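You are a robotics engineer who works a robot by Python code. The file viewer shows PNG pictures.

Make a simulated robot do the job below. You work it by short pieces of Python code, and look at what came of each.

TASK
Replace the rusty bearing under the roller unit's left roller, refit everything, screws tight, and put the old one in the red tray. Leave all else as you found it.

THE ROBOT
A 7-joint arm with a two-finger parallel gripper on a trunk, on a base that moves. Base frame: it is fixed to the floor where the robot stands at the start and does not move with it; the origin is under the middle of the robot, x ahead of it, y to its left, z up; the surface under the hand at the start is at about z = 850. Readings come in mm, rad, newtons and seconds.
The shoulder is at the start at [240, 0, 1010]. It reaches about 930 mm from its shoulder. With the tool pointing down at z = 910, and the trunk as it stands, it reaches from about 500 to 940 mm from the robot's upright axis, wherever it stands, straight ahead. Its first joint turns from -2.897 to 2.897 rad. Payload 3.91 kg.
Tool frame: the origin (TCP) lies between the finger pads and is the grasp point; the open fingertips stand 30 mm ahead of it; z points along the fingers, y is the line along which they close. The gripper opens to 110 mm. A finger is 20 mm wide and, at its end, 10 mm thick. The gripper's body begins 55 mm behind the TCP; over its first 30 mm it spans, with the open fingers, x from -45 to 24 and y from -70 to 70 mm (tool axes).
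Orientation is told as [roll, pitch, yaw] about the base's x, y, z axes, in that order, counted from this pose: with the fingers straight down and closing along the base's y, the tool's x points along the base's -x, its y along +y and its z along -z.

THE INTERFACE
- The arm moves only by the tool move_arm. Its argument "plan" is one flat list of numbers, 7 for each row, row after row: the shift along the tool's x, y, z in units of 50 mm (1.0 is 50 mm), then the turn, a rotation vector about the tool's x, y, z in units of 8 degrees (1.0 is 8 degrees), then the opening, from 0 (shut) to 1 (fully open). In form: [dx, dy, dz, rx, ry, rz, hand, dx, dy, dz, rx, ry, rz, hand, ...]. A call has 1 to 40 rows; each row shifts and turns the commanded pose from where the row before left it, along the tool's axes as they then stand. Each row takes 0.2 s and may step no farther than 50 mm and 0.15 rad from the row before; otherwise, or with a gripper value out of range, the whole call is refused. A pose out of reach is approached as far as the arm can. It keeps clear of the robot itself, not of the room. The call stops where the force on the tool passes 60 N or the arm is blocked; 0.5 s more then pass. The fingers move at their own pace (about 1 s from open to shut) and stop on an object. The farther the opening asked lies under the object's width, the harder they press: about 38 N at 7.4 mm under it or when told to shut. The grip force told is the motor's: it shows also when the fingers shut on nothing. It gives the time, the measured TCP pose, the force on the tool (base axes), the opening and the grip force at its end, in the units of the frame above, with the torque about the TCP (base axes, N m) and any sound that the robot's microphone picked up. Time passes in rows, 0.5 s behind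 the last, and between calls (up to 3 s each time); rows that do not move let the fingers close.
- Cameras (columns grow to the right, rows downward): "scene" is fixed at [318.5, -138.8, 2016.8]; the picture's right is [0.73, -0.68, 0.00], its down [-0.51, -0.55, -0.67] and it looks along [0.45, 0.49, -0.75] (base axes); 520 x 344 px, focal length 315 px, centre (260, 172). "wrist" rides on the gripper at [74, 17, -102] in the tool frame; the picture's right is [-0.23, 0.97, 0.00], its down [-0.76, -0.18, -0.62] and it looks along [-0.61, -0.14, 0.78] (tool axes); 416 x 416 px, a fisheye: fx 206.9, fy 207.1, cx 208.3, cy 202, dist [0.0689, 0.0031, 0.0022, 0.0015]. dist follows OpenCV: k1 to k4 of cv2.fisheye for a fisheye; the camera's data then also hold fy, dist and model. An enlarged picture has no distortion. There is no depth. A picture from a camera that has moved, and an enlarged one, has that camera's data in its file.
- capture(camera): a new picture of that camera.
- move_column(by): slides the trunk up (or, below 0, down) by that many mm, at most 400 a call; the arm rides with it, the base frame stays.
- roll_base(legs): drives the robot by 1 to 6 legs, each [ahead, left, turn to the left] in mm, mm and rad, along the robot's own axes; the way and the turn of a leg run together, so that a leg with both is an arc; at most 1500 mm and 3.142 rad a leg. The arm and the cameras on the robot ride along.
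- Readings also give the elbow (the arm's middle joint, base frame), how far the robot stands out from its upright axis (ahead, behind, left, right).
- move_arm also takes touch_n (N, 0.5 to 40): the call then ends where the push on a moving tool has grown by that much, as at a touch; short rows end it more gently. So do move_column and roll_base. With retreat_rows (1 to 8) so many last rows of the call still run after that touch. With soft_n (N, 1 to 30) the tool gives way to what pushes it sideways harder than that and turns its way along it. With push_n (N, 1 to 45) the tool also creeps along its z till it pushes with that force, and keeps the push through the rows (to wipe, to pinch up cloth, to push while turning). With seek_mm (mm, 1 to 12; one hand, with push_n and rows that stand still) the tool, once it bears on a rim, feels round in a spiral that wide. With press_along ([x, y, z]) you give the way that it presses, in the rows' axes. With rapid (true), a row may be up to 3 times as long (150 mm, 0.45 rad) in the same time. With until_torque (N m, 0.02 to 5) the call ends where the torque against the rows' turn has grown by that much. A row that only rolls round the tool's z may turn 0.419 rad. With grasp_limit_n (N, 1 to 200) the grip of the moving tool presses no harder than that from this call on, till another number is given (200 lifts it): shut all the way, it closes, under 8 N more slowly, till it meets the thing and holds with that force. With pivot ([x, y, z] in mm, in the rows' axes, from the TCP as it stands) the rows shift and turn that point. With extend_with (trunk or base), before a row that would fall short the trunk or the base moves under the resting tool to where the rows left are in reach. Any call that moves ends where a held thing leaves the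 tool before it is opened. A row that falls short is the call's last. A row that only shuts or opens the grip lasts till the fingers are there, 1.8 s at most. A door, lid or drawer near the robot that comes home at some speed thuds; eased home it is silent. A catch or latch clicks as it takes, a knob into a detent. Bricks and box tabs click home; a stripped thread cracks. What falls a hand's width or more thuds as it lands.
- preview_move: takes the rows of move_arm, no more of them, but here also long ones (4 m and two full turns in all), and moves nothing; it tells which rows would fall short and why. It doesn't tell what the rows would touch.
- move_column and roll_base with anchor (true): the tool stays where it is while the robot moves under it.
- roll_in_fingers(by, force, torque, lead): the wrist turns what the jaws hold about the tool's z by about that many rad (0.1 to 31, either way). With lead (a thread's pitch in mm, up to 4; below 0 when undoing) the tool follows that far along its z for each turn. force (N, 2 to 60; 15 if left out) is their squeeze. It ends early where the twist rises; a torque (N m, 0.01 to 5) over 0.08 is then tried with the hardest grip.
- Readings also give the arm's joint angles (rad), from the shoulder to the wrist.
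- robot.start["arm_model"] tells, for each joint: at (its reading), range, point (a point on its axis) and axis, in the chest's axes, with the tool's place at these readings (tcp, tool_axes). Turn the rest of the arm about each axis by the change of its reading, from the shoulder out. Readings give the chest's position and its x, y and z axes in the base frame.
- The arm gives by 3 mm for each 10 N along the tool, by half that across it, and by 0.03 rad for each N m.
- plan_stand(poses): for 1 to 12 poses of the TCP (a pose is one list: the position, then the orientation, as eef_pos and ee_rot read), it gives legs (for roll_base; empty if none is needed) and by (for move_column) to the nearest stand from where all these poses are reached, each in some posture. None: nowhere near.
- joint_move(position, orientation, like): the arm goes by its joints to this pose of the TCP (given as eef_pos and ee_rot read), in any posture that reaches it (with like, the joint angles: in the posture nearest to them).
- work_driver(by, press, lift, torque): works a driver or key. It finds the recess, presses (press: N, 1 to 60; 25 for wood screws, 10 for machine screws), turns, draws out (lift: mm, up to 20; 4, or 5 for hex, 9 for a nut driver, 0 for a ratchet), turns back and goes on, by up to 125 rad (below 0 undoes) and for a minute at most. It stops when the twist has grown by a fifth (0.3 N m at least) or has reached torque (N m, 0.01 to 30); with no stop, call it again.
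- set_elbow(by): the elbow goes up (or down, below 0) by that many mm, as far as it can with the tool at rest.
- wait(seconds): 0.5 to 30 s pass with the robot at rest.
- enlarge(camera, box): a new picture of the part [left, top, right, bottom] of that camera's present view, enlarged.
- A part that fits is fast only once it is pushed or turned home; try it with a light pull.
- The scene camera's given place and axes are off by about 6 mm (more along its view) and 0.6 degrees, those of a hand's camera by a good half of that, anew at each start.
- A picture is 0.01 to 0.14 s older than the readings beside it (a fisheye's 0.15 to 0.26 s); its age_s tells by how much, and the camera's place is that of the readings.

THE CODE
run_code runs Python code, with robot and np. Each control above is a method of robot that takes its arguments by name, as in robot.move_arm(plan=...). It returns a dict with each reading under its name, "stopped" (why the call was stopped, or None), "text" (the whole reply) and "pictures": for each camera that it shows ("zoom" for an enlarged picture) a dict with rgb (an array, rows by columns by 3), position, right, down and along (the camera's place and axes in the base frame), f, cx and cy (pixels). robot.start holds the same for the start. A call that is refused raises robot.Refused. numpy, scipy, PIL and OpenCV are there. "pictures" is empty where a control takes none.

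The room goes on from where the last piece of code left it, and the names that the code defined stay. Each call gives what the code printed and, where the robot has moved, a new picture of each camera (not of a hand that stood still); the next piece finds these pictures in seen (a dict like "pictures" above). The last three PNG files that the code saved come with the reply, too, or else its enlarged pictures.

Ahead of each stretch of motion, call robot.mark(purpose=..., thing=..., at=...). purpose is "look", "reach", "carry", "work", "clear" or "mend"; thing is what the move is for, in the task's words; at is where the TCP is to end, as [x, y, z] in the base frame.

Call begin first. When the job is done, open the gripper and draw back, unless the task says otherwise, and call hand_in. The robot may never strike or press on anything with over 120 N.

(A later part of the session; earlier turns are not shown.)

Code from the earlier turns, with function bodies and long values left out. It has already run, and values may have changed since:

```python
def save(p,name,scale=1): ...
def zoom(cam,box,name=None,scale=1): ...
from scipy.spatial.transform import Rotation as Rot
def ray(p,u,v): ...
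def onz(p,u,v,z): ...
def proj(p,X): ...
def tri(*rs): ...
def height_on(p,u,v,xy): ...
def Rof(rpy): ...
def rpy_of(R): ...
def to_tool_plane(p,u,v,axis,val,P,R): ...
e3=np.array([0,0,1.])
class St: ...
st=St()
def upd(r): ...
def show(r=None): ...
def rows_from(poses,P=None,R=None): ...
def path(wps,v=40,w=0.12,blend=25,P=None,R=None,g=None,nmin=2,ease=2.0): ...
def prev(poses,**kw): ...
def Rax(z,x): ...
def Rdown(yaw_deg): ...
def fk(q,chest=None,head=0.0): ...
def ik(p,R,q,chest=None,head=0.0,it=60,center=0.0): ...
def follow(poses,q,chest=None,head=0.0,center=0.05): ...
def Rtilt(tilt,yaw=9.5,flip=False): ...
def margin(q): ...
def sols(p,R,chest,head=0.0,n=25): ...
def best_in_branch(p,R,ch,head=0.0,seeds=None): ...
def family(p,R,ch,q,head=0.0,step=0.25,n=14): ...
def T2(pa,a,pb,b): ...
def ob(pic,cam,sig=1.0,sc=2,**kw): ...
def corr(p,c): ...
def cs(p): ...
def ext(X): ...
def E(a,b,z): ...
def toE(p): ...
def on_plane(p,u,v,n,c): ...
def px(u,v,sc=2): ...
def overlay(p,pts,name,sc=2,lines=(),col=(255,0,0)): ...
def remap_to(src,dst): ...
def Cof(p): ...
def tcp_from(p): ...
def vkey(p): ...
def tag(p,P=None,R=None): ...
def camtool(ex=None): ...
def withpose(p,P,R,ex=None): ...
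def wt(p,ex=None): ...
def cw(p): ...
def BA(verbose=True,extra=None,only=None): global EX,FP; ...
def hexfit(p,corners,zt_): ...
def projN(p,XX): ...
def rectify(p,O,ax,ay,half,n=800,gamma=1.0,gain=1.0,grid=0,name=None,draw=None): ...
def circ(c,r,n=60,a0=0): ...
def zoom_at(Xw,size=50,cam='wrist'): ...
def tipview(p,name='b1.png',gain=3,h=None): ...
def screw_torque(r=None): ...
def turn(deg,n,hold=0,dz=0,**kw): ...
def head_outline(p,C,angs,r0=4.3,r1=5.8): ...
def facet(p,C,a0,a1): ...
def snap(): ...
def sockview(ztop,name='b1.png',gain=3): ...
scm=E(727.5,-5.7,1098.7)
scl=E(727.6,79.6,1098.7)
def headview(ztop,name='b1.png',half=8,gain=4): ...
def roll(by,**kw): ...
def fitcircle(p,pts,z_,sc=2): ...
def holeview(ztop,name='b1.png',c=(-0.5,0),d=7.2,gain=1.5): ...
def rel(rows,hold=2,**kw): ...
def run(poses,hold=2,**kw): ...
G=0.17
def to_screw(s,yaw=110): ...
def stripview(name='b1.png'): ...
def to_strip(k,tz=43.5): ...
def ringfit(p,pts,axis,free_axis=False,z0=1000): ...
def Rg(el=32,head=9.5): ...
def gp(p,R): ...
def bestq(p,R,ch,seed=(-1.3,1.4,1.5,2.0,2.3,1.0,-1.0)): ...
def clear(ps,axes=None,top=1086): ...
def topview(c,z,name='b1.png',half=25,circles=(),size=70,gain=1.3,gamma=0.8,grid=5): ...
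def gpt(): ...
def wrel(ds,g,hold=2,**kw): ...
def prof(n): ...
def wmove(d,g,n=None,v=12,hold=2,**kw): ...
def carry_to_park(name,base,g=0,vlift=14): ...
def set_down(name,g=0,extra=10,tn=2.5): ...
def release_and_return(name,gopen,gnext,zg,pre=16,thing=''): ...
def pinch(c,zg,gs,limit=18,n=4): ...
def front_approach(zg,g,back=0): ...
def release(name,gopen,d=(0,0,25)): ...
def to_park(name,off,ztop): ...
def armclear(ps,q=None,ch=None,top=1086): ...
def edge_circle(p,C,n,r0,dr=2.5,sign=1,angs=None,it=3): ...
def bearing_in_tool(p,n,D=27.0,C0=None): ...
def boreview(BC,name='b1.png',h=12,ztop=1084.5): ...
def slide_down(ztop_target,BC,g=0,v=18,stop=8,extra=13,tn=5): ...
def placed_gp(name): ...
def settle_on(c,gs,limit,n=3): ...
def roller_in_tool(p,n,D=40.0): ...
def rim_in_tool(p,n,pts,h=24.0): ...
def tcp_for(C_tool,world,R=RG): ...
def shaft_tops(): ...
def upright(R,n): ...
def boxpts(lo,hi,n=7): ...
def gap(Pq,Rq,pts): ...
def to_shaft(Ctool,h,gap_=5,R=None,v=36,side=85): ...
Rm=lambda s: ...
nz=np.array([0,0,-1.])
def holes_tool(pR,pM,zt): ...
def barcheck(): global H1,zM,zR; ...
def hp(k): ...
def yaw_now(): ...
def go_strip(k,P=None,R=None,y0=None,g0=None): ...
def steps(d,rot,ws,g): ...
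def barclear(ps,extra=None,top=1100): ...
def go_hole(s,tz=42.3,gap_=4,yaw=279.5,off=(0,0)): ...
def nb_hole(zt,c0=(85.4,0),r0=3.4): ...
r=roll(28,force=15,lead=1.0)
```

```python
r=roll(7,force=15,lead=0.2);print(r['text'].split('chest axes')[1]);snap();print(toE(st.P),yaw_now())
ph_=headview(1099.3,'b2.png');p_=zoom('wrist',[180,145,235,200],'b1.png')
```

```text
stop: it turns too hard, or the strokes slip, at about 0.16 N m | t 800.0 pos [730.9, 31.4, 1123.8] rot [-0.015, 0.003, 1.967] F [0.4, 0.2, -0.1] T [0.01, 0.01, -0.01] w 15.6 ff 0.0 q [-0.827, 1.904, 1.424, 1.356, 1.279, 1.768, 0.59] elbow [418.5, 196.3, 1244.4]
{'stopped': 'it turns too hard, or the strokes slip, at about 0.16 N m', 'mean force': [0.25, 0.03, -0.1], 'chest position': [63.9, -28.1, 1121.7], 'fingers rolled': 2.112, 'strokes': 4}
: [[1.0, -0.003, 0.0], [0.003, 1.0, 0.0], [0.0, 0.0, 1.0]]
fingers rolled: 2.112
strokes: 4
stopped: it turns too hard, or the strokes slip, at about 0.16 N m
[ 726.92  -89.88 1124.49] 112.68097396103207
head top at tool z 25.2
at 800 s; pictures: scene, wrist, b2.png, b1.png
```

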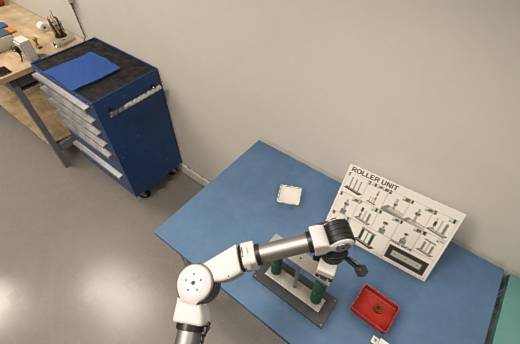

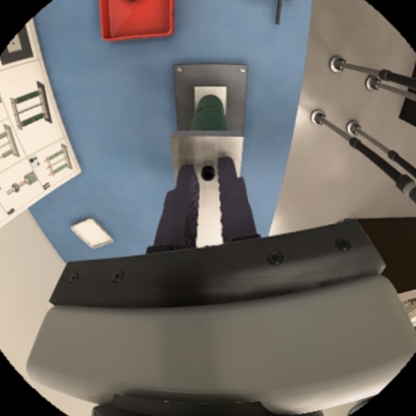

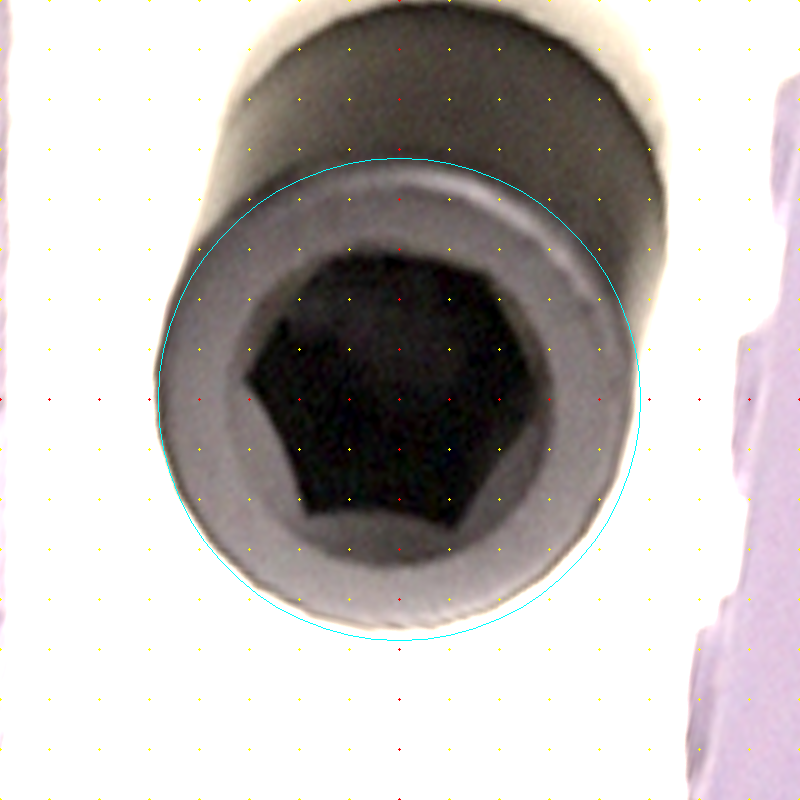

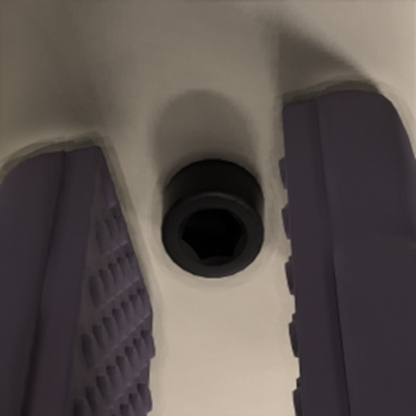

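```python
SOCK={'R':7.5}
RV=Rdown(99.5)
def go_strip(k,P=None,R=None,g0=None,yaw=99.5):
    P=st.P if P is None else P;R=st.R if R is None else R
    y0=np.degrees(rpy_of(R)[2])%360
    if y0>300 and st.r['joint angles'][6]>0: y0-=360
    tgt=hp(k).copy();tgt[2]=904
    Y=lambda s:Rdown(y0+(yaw-y0)*s)
    return path([(P+e3*36,R,G),(E(733,-200,1165),Y(.6),G),(E(745,toE(tgt)[1]+40,1020),Y(0.95),G),(tgt+e3*40,Y(1),G),(tgt,Y(1),G)],P=P,R=R,g=g0,v=38,w=0.14,blend=45,ease=2.5)
ps=go_strip(1);print(barclear(ps),[tuple(np.round(toE(p_)).astype(int).tolist()) for p_,R_,g_ in ps]);pv=prev(ps)
if 'every row' in pv['text']:
    robot.mark(purpose='reach',thing='screw in the screw strip',at=[float(x) for x in hp(1)])
    r=run(ps,hold=3);snap();print(toE(st.P),np.round(Rot.from_matrix(RV.T@st.R).as_rotvec(degrees=True),2))
    ph_=headview(868.4)
```

```text
[11, 20, 30, 36, 50, 73, 98, 103, 117, 140, 164, 183, 200, 205, 205, 205] [(727, -90, 1133), (727, -91, 1148), (728, -109, 1159), (730, -149, 1163), (732, -184, 1160), (734, -215, 1147), (736, -242, 1123), (739, -268, 1097), (741, -294, 1071), (743, -320, 1044), (745, -343, 1016), (747, -362, 986), (748, -380, 948), (748, -384, 926), (748, -384, 910), (748, -384, 904)]
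every row is in reach
stop: None | t 803.9 pos [802.0, -255.1, 902.1] rot [0.003, -0.004, 1.743] F [0.7, 0.0, -0.4] T [0.03, -0.01, 0.03] w 18.7 ff 0.1 q [-0.11, 1.604, 1.686, 0.902, 1.473, 1.506, 0.609] elbow [523.8, -22.6, 1125.7]
[ 748.53 -384.23  903.49] [-0.17 -0.25 -0.33]
head top at tool z 35.1
at 804 s; pictures: scene, wrist, b1.png
```

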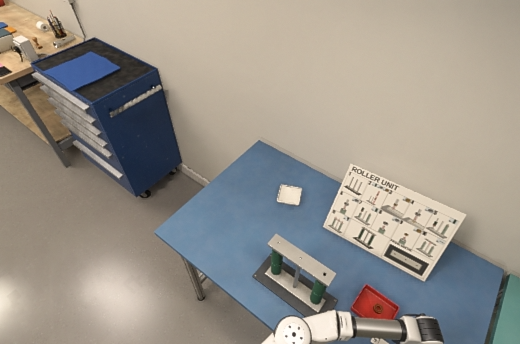

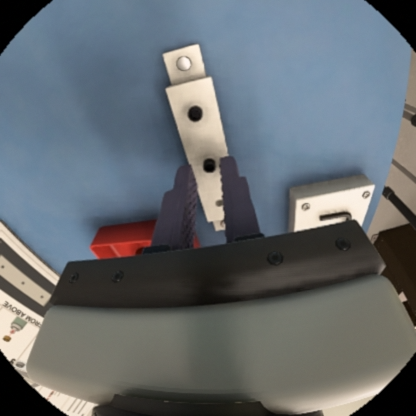

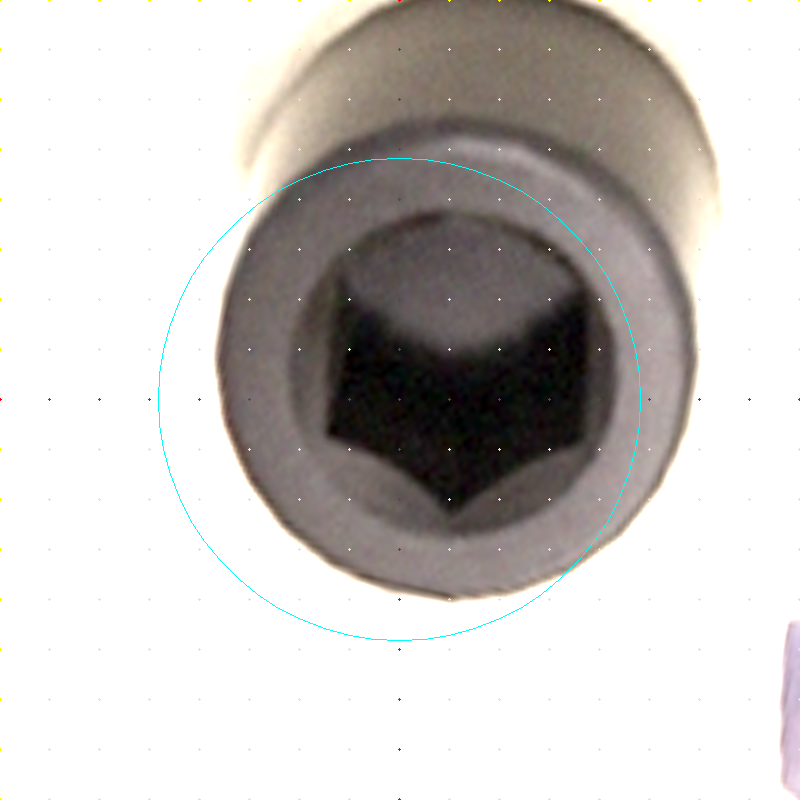

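```python
r=rel([(0.3,0.6,2.5,0,0,0,G),(0.1,0.4,3.5,0,0,0,G),(0,0,2.7,0,0,0,G),(0,0,1.6,0,0,0,G)],hold=0,touch_n=4)
r=rel([(0,0,0,0,0,0,0)]*2,hold=3,grasp_limit_n=22);snap();print(toE(st.P),r.get('mean force'))
ph_=headview(st.P[2]-24.5)
p_=zoom('wrist',[180,145,235,200],'b2.png')
```

```text
stop: None | t 805.2 pos [801.4, -256.1, 892.5] rot [0.003, -0.004, 1.743] F [-0.7, 0.3, -0.5] T [0.02, -0.04, 0.03] w 18.7 ff 0.0 q [-0.106, 1.588, 1.693, 0.897, 1.48, 1.492, 0.609] elbow [525.4, -24.5, 1121.5]
stop: None | t 807.4 pos [800.0, -254.7, 892.9] rot [0.002, -0.001, 1.742] F [0.6, 0.9, -0.1] T [0.01, 0.01, -0.02] w 8.3 ff 20.0 q [-0.112, 1.59, 1.691, 0.904, 1.48, 1.489, 0.609] elbow [524.0, -25.5, 1124.5]
[ 747.9  -383.48  892.63] [-0.05, -0.08, -0.19]
head top at tool z 24.5
at 807 s; pictures: scene, wrist, b1.png, b2.png
```

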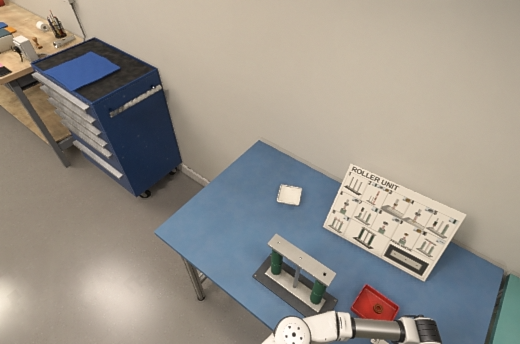

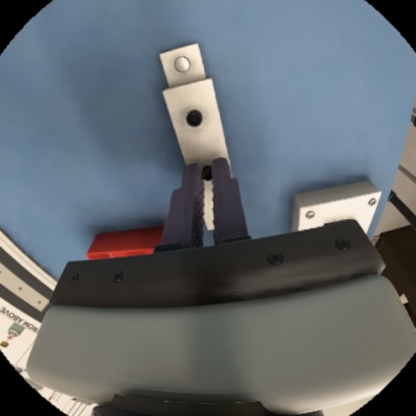

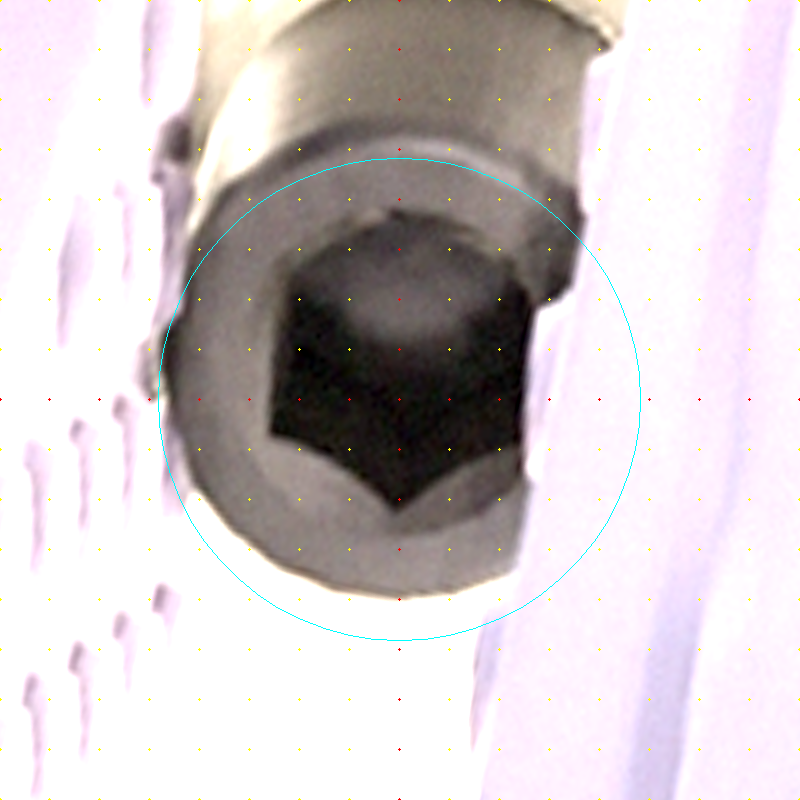

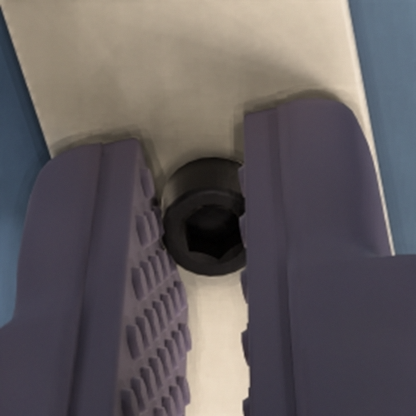

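```python
ps,tg=go_hole(scm+E(-0.2,0.3,0),tz=42.7,yaw=99.5,off=(0.6,0))
bc_=barclear(ps,[[0,0,43]],top=1099.3)
print(bc_,[tuple(np.round(toE(p_)).astype(int).tolist()) for p_,R_,g_ in ps]);pv=prev(ps)
if 'every row' in pv['text'] and min(bc_[:-3])>=12:
    robot.mark(purpose='carry',thing='screw to the top bar',at=[float(x) for x in tg-e3*12])
    r=run(ps,hold=3);snap();print(toE(st.P),np.round(Rot.from_matrix(RV.T@st.R).as_rotvec(degrees=True),2))
    ph_=holeview(1093.3,c=(0.6,0),d=7)
    p_=zoom('wrist',[180,145,235,200],'b2.png')
```

```text
[204, 204, 204, 204, 204, 198, 178, 154, 132, 117, 112, 100, 77, 54, 27, 24, 24, 21, 14, 3, 0] [(748, -383, 896), (748, -383, 902), (748, -383, 913), (748, -383, 921), (748, -383, 939), (747, -378, 962), (746, -358, 996), (744, -334, 1027), (742, -311, 1056), (740, -289, 1085), (738, -266, 1114), (737, -243, 1141), (735, -215, 1159), (733, -182, 1167), (732, -146, 1167), (731, -109, 1167), (729, -73, 1167), (728, -28, 1163), (727, -11, 1156), (727, -7, 1146), (727, -5, 1140)]
every row is in reach
stop: None | t 812.3 pos [718.7, 115.8, 1139.5] rot [0.0, 0.002, 1.733] F [-0.6, 0.0, -0.1] T [0.01, -0.02, -0.02] w 8.3 ff 20.5 q [-0.949, 1.899, 1.386, 1.304, 1.292, 1.824, 0.984] elbow [391.0, 225.2, 1241.7]
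[ 728.5    -4.83 1140.27] [0.03 0.05 0.21]
surface at tool z 47.0
at 812 s; pictures: scene, wrist, b1.png, b2.png
```

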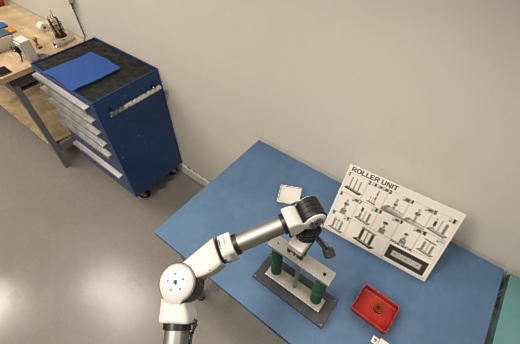

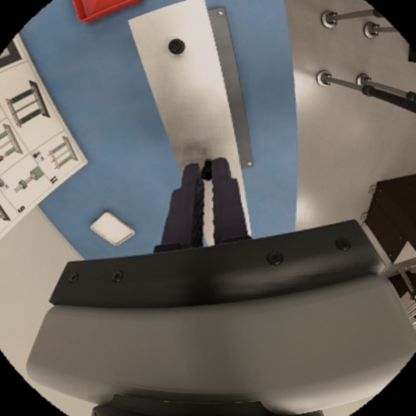

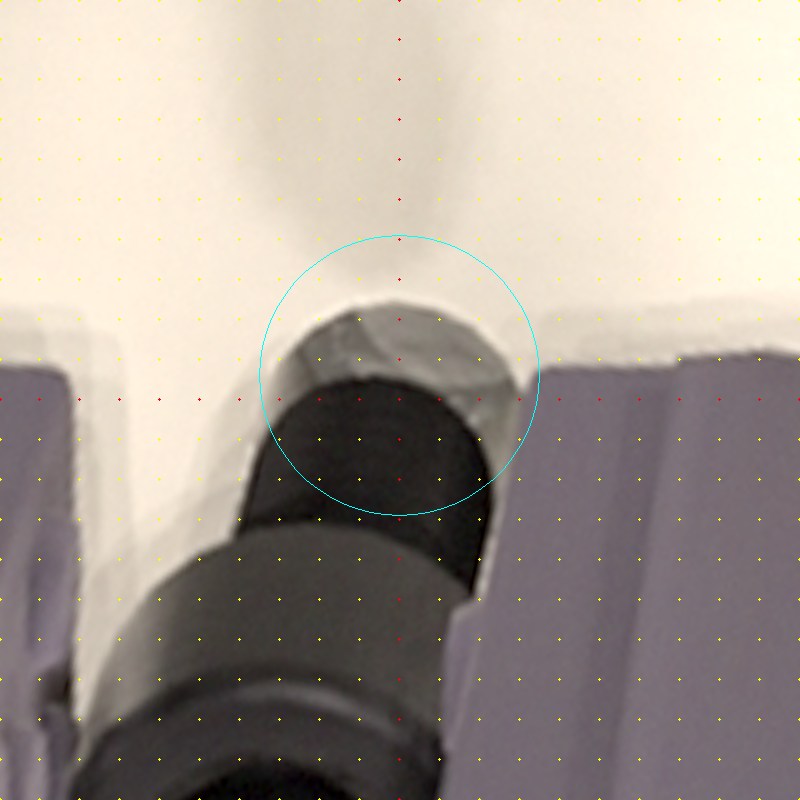

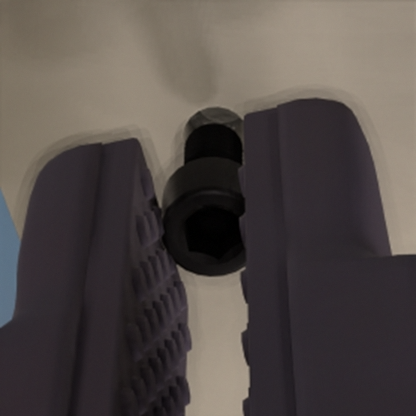

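```python
def nb_head(name='b3.png',c0=(85.4,0)):
    zt=st.P[2]-1099.0
    p_=zoom('wrist',[152,22,202,72]);C_=np.array([c0[0],c0[1],zt],float)
    for k_ in range(2): C_,d_,e_=edge_circle(wt(p_),C_,nz,4.9,dr=2.0,sign=1)
    print('next head in tool',np.round(C_,2),round(d_,2),round(e_,3),'world',np.round(toE(st.P+st.R@C_),2))
    rectify(wt(p_),C_,[0,1,0],[1,0,0],8,gain=3,gamma=0.8,grid=1,name=name,draw=[circ((0,0),d_/2),circ((0,0),3.27)]);return C_
Cn_=nb_head()
```

```text
next head in tool [85.17  0.52 41.27] 10.21 0.088 world [ 727.69  -90.03 1099.07]
at 812 s; pictures: b3.png
```

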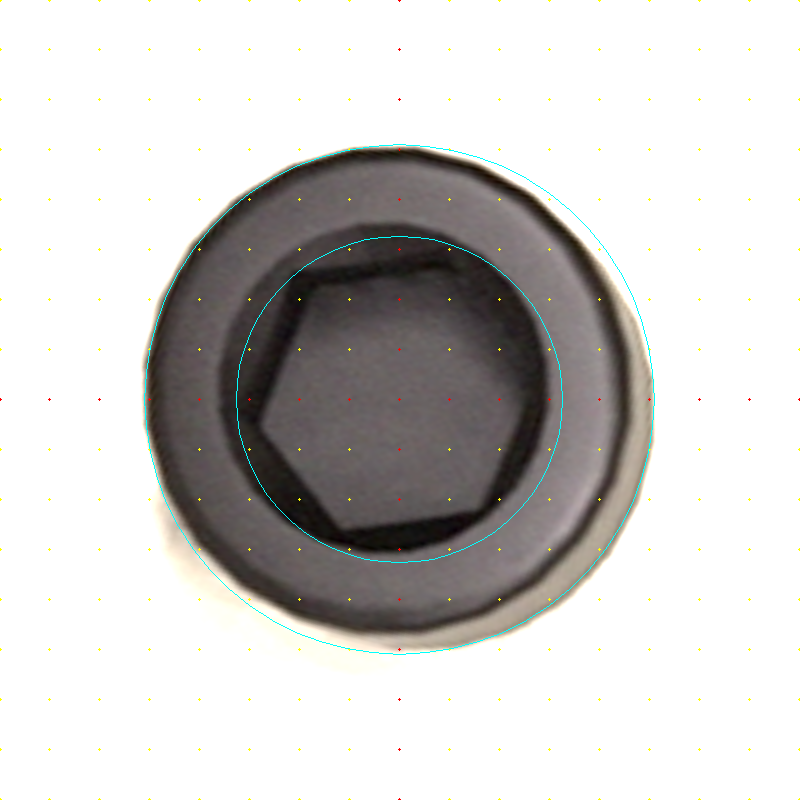

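```python
r=rel([(-0.6,0,1.2,0,0,0,0),(0,0,2.0,0,0,0,0)]+[(0,0,2,0,0,0,0)]*2+[(0,0,1.3,0,0,0,0)]*6,hold=1,touch_n=2.5);snap();print(toE(st.P),'tip z',st.P[2]-42.7)
p_=zoom('wrist',[180,145,235,200],'b2.png');ph_=headview(st.P[2]-24.6);Cn_=nb_head()
```

```text
stop: stopped in row 9: the force on the tool changed by as much as was asked; the commanded pose now lies on the row's line, as far along as the tool got | t 814.6 pos [718.6, 116.6, 1129.8] rot [0.0, 0.002, 1.733] F [-0.5, -0.9, -0.3] T [0.0, 0.02, -0.04] w 8.3 ff 19.4 q [-0.958, 1.885, 1.395, 1.325, 1.299, 1.81, 0.979] elbow [389.0, 227.0, 1238.6]
[ 727.51   -4.67 1129.93] tip z 1087.234498068114
head top at tool z 24.6
next head in tool [85.79 -0.05 30.93] 10.31 0.105 world [ 727.25  -90.52 1099.16]
at 815 s; pictures: scene, wrist, b2.png, b1.png, b3.png
```

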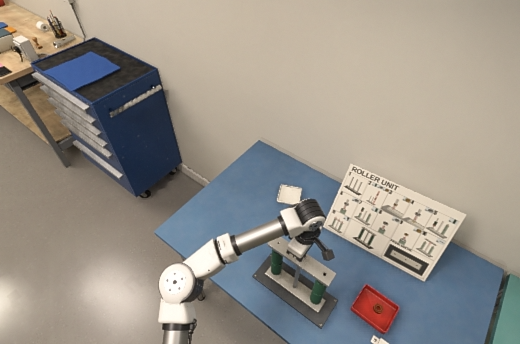

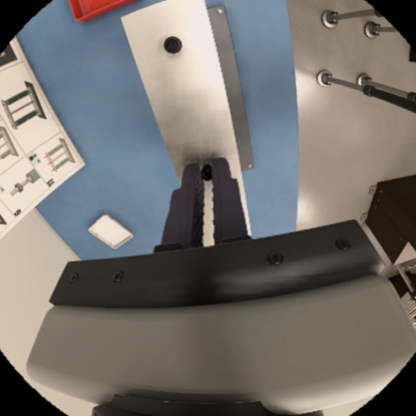

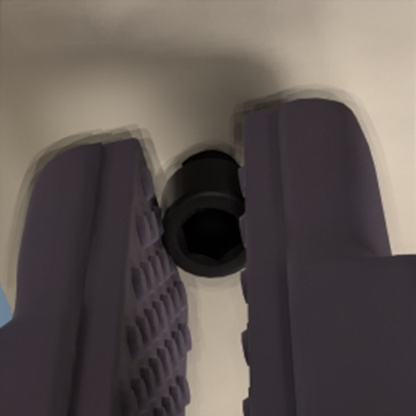

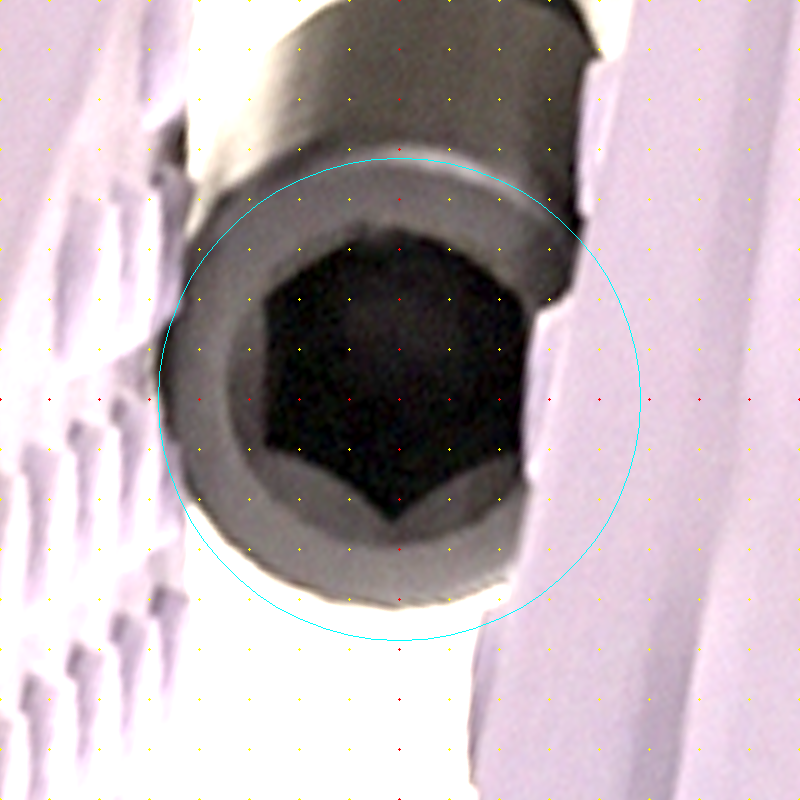

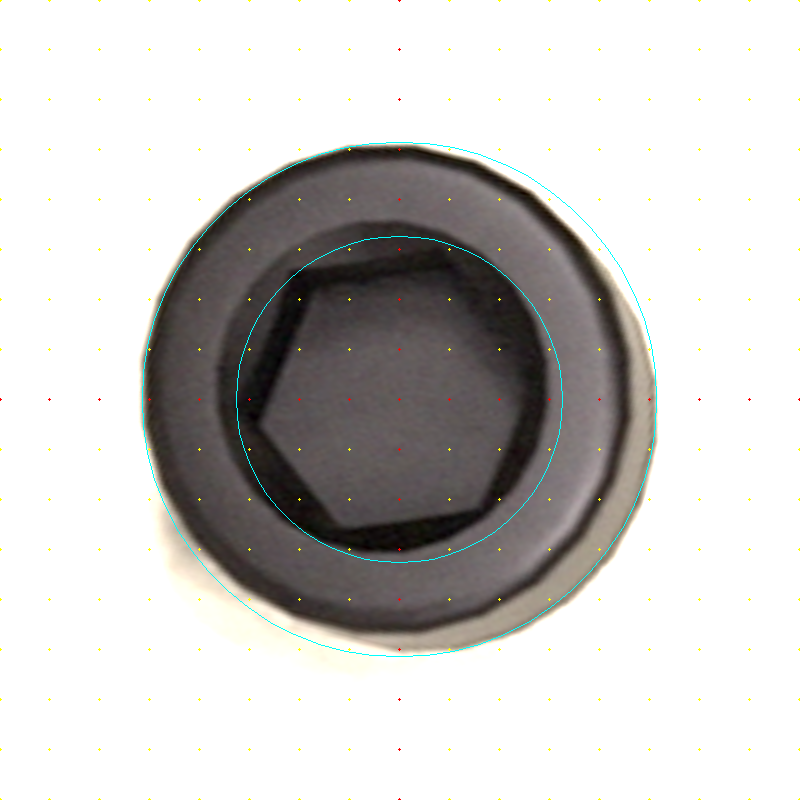

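```python
robot.mark(purpose='work',thing='screw in the top bar',at=[float(x) for x in st.P-e3*4])
r=roll(30,force=15,lead=1.0);snap();print(toE(st.P),yaw_now())
ph_=headview(st.P[2]-24.6,'b2.png');p_=zoom('wrist',[180,145,235,200],'b1.png')
```

```text
stop: None | t 879.9 pos [717.0, 113.8, 1125.3] rot [-0.013, -0.001, 0.151] F [0.3, -0.9, -0.2] T [-0.02, 0.0, 0.0] w 15.9 ff 0.1 q [-0.946, 1.806, 1.3, 1.33, 1.388, 1.876, 2.539] elbow [395.5, 233.2, 1212.7]
{'stopped': None, 'mean force': [-0.07, -0.2, 0.04], 'chest position': [63.9, -28.1, 1121.7], 'fingers rolled': 20.42, 'strokes': 8}
[ 726.54   -5.44 1126.79] 8.621587709649784
head top at tool z 24.6
at 880 s; pictures: scene, wrist, b2.png, b1.png
```

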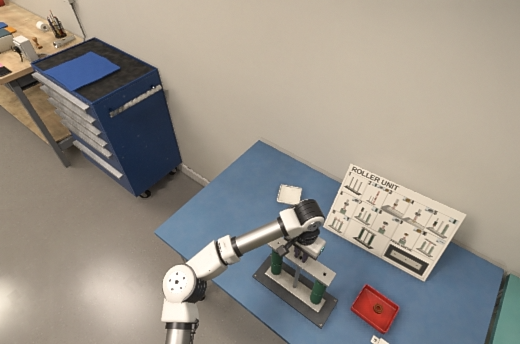

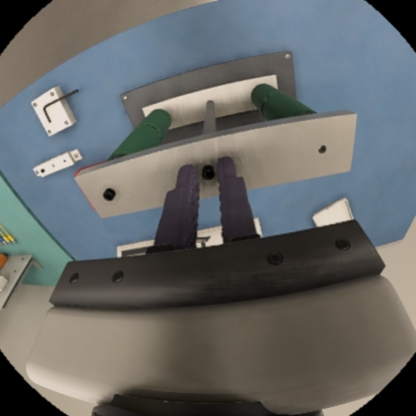

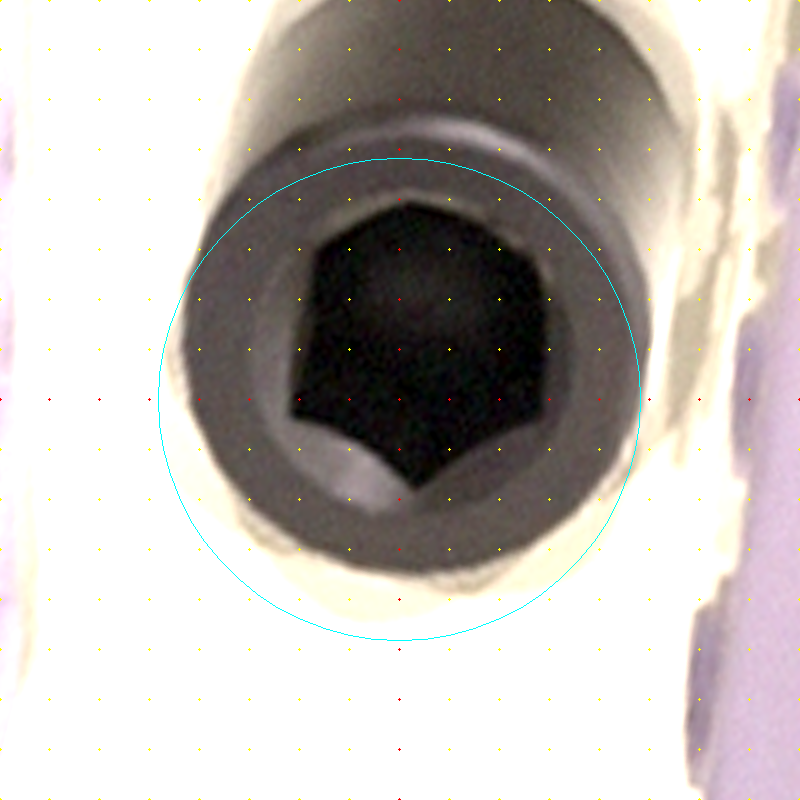

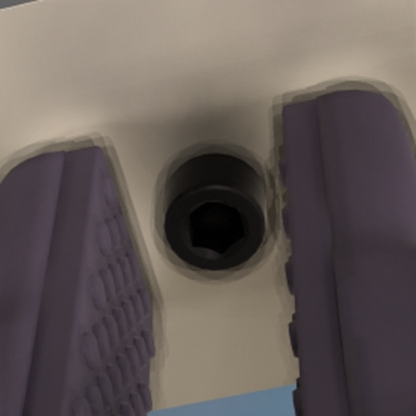

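```python
r=roll(12,force=15,lead=1.0);snap();print(toE(st.P),yaw_now())
ph_=headview(1099.3,'b2.png');p_=zoom('wrist',[180,145,235,200],'b1.png')
```

```text
stop: it turns too hard, or the strokes slip, at about 0.21 N m | t 933.0 pos [719.6, 113.4, 1127.3] rot [0.0, 0.004, -2.663] F [0.0, 0.1, -0.6] T [0.0, -0.01, -0.01] w 15.0 ff 0.2 q [-0.972, 2.007, 1.553, 1.333, 1.15, 1.684, -0.873] elbow [373.5, 223.1, 1274.4]
{'stopped': 'it turns too hard, or the strokes slip, at about 0.21 N m', 'mean force': [-0.19, -0.13, -0.07], 'chest position': [63.9, -28.1, 1121.7], 'fingers rolled': 6.754, 'strokes': 7}
[ 728.43   -5.88 1126.76] 207.48005696091417
head top at tool z 27.5
at 933 s; pictures: scene, wrist, b2.png, b1.png
```

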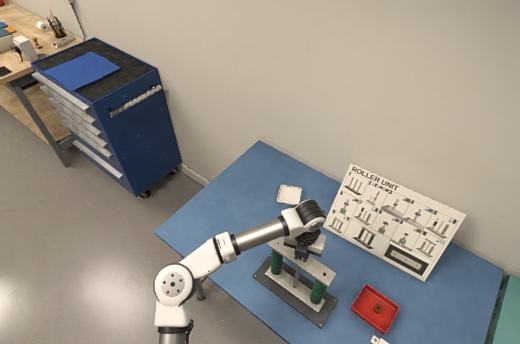

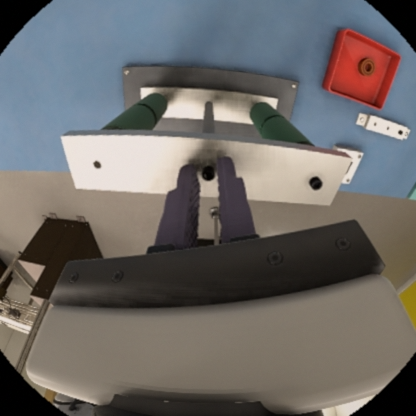

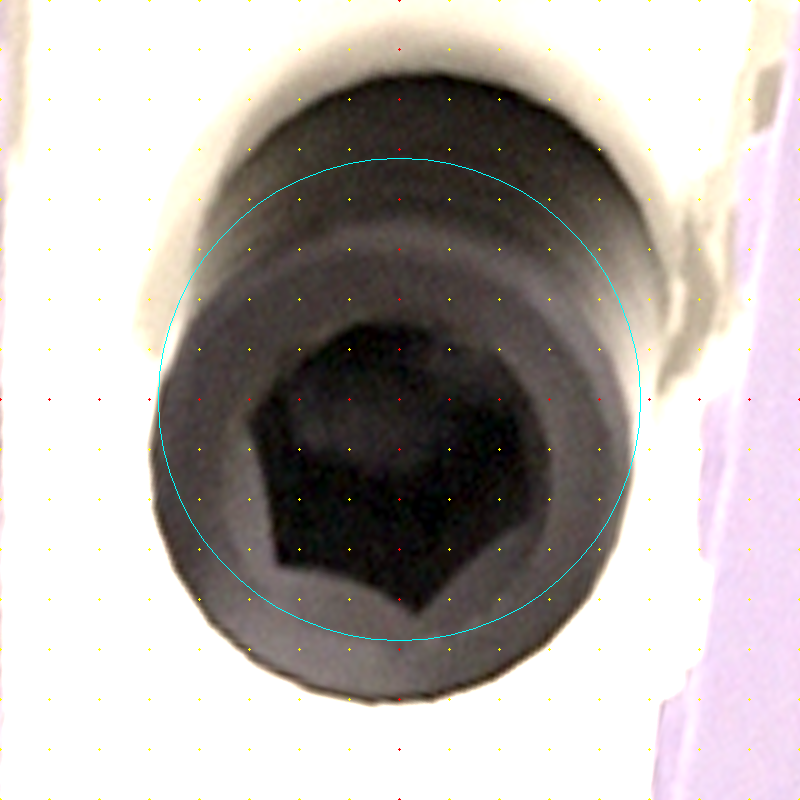

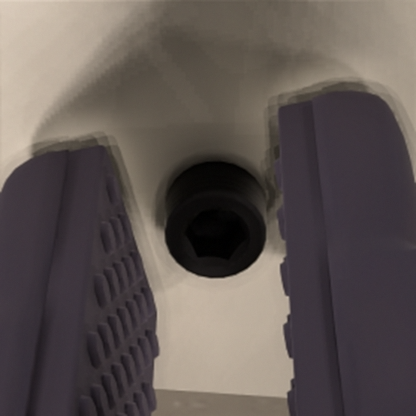

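```python
SOCK['M']=28.7
ps=go_strip(2);print(barclear(ps),[tuple(np.round(toE(p_)).astype(int).tolist())+(int(np.degrees(rpy_of(R_)[2])%360),) for p_,R_,g_ in ps]);pv=prev(ps)
if 'every row' in pv['text']:
    robot.mark(purpose='reach',thing='screw in the screw strip',at=[float(x) for x in hp(2)])
    r=run(ps,hold=3);snap();print(toE(st.P),np.round(Rot.from_matrix(RV.T@st.R).as_rotvec(degrees=True),2))
    ph_=headview(868.4)
```

```text
[4, 18, 27, 32, 33, 33, 34, 34, 34, 36, 52, 75, 93, 110, 138, 172, 204, 224, 241, 246, 246, 246] [(728, -6, 1135, 207), (728, -6, 1149, 207), (729, -15, 1158, 202), (729, -41, 1163, 194), (730, -68, 1163, 186), (730, -91, 1164, 179), (731, -115, 1164, 171), (732, -138, 1164, 163), (732, -163, 1164, 155), (733, -190, 1160, 147), (734, -215, 1150, 140), (736, -240, 1134, 134), (737, -269, 1111, 128), (739, -298, 1088, 122), (741, -327, 1065, 116), (743, -357, 1042, 110), (745, -383, 1016, 104), (747, -403, 986, 102), (748, -420, 948, 100), (748, -425, 926, 99), (748, -425, 910, 99), (748, -425, 904, 99)]
every row is in reach
stop: None | t 938.3 pos [807.8, -294.1, 902.6] rot [0.0, 0.003, 1.737] F [0.6, 0.4, -0.1] T [-0.02, -0.02, -0.01] w 18.7 ff 0.1 q [0.028, 1.595, 1.691, 0.728, 1.464, 1.508, 0.649] elbow [522.4, -76.8, 1128.1]
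[ 748.31 -424.11  902.9 ] [ 0.01  0.09 -0.07]
head top at tool z 34.5
at 938 s; pictures: scene, wrist, b1.png
```

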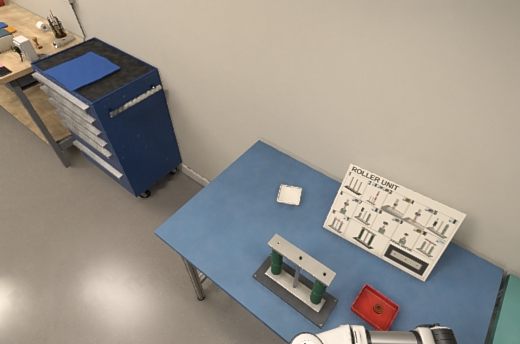

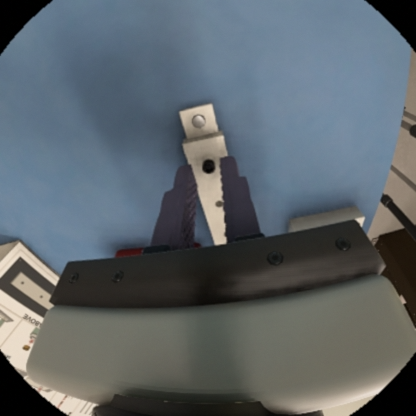

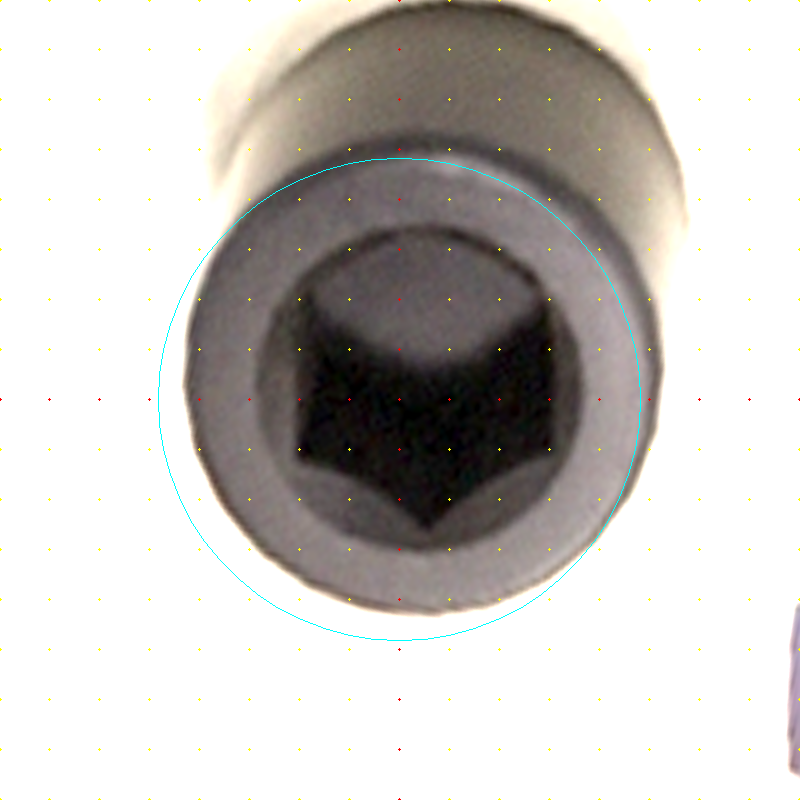

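```python
r=rel([(0.1,0.3,2.5,0,0,0,G),(0,0.1,3.5,0,0,0,G),(0,0,2.7,0,0,0,G),(0,0,1.6,0,0,0,G)],hold=0,touch_n=4)
r=rel([(0,0,0,0,0,0,0)]*2,hold=3,grasp_limit_n=22);snap();print(toE(st.P),r.get('mean force'))
ph_=headview(st.P[2]-24.5)
p_=zoom('wrist',[180,145,235,200],'b2.png')
```

```text
stop: None | t 939.5 pos [808.0, -295.2, 891.4] rot [0.0, 0.001, 1.737] F [-0.5, 0.2, 0.0] T [-0.05, 0.01, 0.0] w 18.7 ff 0.0 q [0.03, 1.581, 1.696, 0.724, 1.47, 1.496, 0.651] elbow [523.4, -75.0, 1121.3]
stop: None | t 941.5 pos [808.0, -295.1, 891.4] rot [0.0, 0.001, 1.737] F [0.4, -0.2, 0.0] T [0.01, 0.01, 0.01] w 8.7 ff 24.0 q [0.03, 1.581, 1.696, 0.724, 1.47, 1.494, 0.651] elbow [523.4, -75.0, 1121.3]
[ 748.29 -424.22  891.48] [0.13, 0.08, 0.01]
head top at tool z 24.5
at 942 s; pictures: scene, wrist, b1.png, b2.png
```

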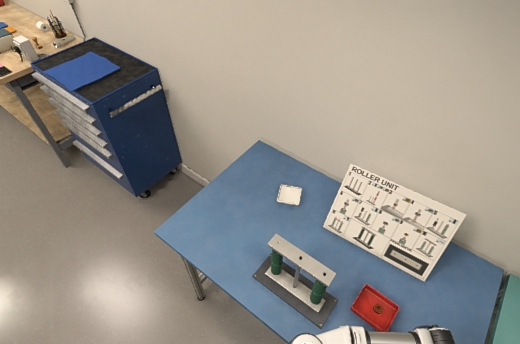

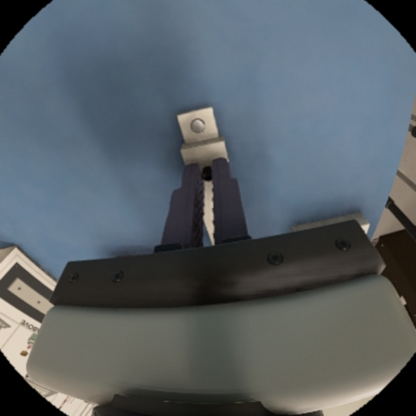

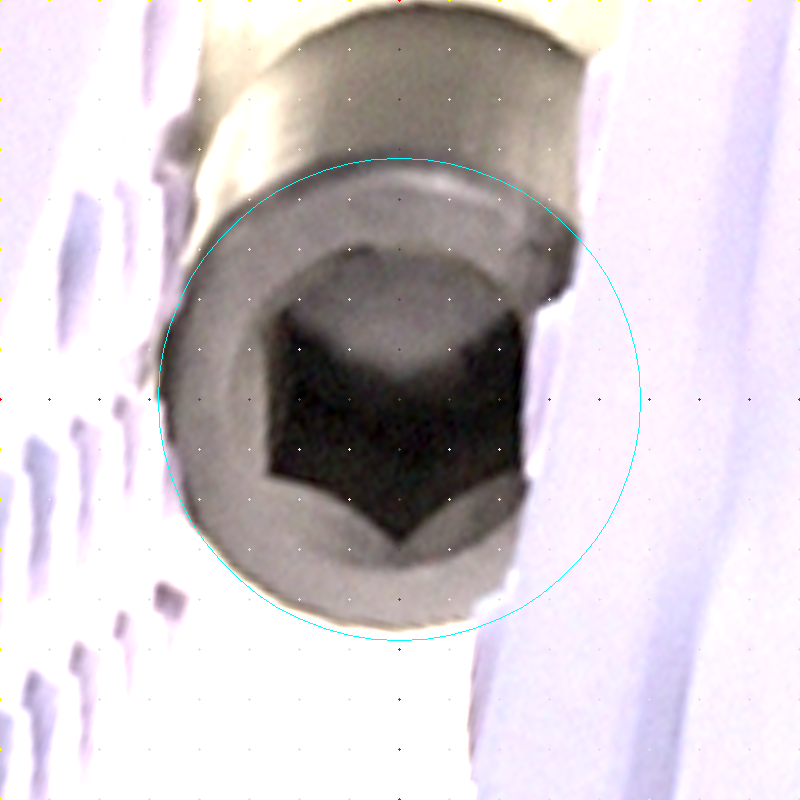

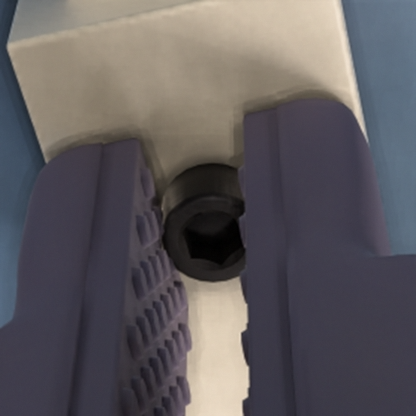

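```python
ps,tg=go_hole(scl+E(-0.3,0.5,0),tz=42.5,gap_=5,yaw=99.5,off=(0,0))
bc_=barclear(ps,[[0,0,43]],top=1099.3)
print(bc_,[tuple(np.round(toE(p_)).astype(int).tolist()) for p_,R_,g_ in ps]);pv=prev(ps)
if 'every row' in pv['text'] and min(bc_[:-3])>=12:
    robot.mark(purpose='carry',thing='screw to the top bar',at=[float(x) for x in tg-e3*12])
    r=run(ps,hold=3);snap();print(toE(st.P),np.round(Rot.from_matrix(RV.T@st.R).as_rotvec(degrees=True),2))
    ph_=holeview(1093.3,c=(0,0),d=7)
    p_=zoom('wrist',[180,145,235,200],'b2.png');Cn_=nb_head()
```

```text
[245, 245, 245, 245, 245, 238, 215, 188, 162, 140, 124, 119, 96, 71, 46, 25, 25, 25, 24, 24, 21, 14, 4, 0] [(748, -424, 894), (748, -424, 900), (748, -424, 911), (748, -424, 920), (748, -424, 938), (748, -417, 960), (746, -395, 992), (744, -367, 1021), (743, -342, 1047), (741, -316, 1074), (739, -290, 1100), (738, -265, 1127), (736, -238, 1149), (735, -207, 1163), (734, -172, 1168), (733, -135, 1168), (732, -98, 1167), (731, -62, 1167), (730, -25, 1167), (729, 12, 1167), (728, 57, 1164), (727, 74, 1157), (727, 78, 1147), (727, 80, 1141)]
every row is in reach
stop: None | t 947.0 pos [703.9, 198.5, 1141.4] rot [0.0, 0.001, 1.737] F [-0.2, 0.5, 1.1] T [-0.02, 0.01, 0.0] w 8.7 ff 23.9 q [-1.054, 1.892, 1.386, 1.232, 1.318, 1.845, 1.157] elbow [365.0, 247.5, 1238.3]
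[ 726.85   79.49 1142.63] [ 0.02  0.01 -0.07]
surface at tool z 49.3
next head in tool [85.31  0.5  43.63] 10.14 0.082 world [ 726.49   -5.83 1099.01]
at 947 s; pictures: scene, wrist, b1.png, b2.png, b3.png
```

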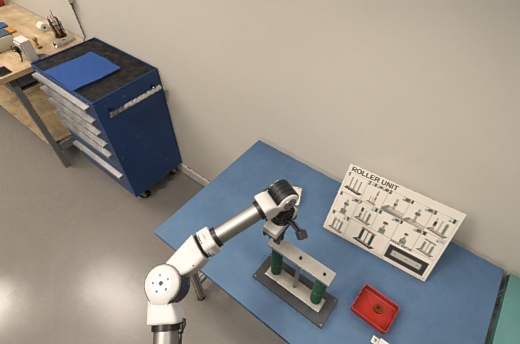

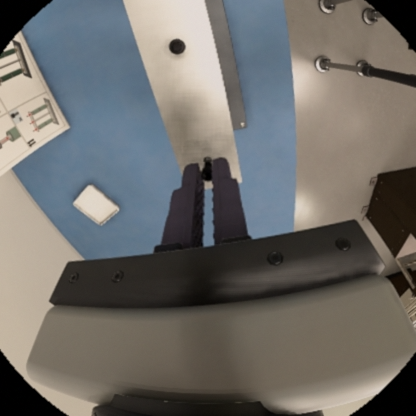

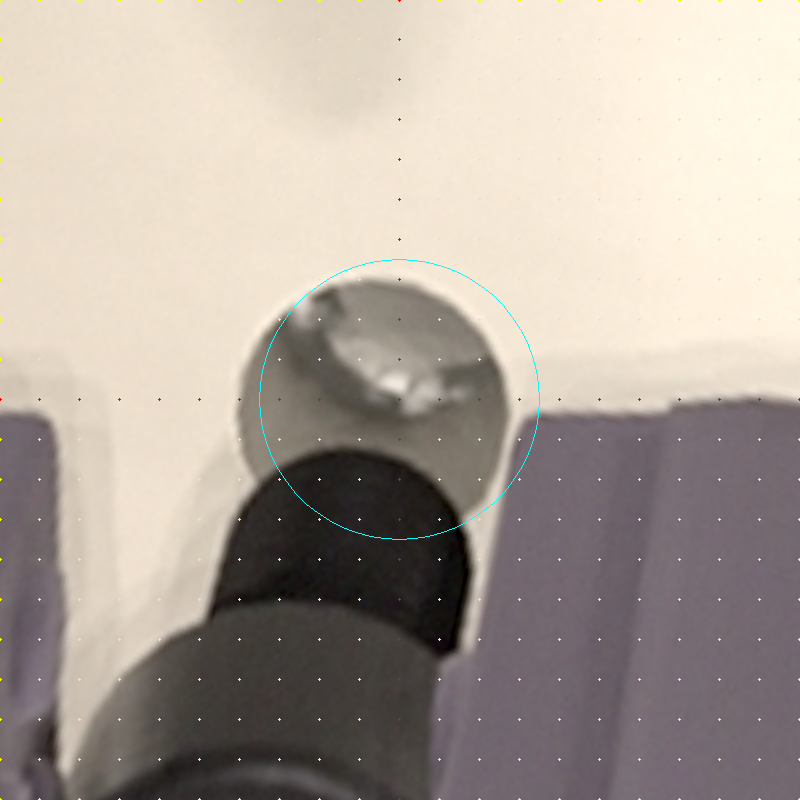

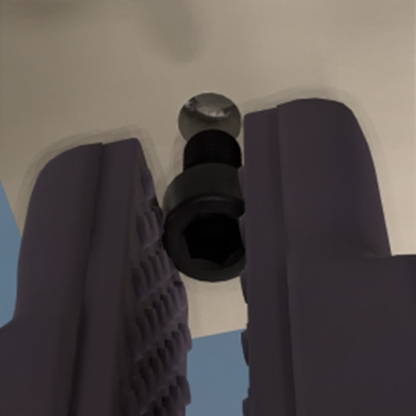

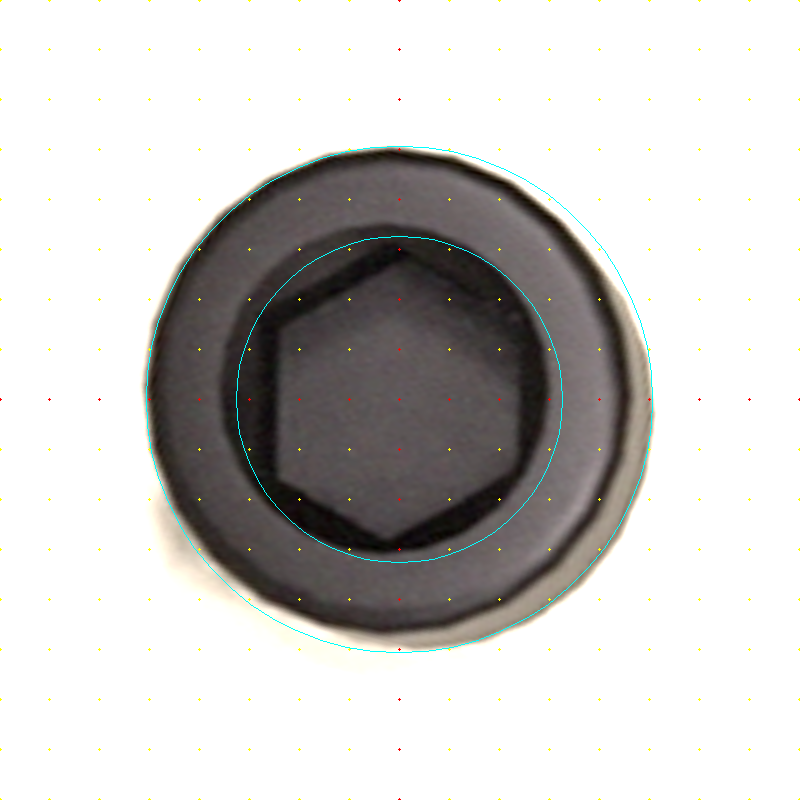

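```python
r=rel([(0,-0.5,2.2,0,0,0,0),(0,0,2.5,0,0,0,0)]+[(0,0,2,0,0,0,0)]*2+[(0,0,1.3,0,0,0,0)]*7,hold=1,touch_n=2.5);snap();print(toE(st.P),'tip z',st.P[2]-42.5)
p_=zoom('wrist',[180,145,235,200],'b2.png');ph_=headview(st.P[2]-24.5);Cn_=nb_head()
```

```text
stop: stopped in row 10: the force on the tool changed by as much as was asked; the commanded pose now lies on the row's line, as far along as the tool got | t 949.6 pos [703.6, 198.2, 1128.0] rot [0.002, 0.001, 1.737] F [-0.4, -0.1, 0.5] T [0.02, 0.0, 0.03] w 8.7 ff 22.8 q [-1.066, 1.873, 1.396, 1.262, 1.328, 1.822, 1.147] elbow [359.2, 255.2, 1237.5]
[ 726.94   79.47 1127.93] tip z 1085.4304895456419
head top at tool z 24.5
next head in tool [85.57 -0.09 28.93] 9.86 0.045 world [ 727.01   -6.09 1098.99]
at 950 s; pictures: scene, wrist, b2.png, b1.png, b3.png
```

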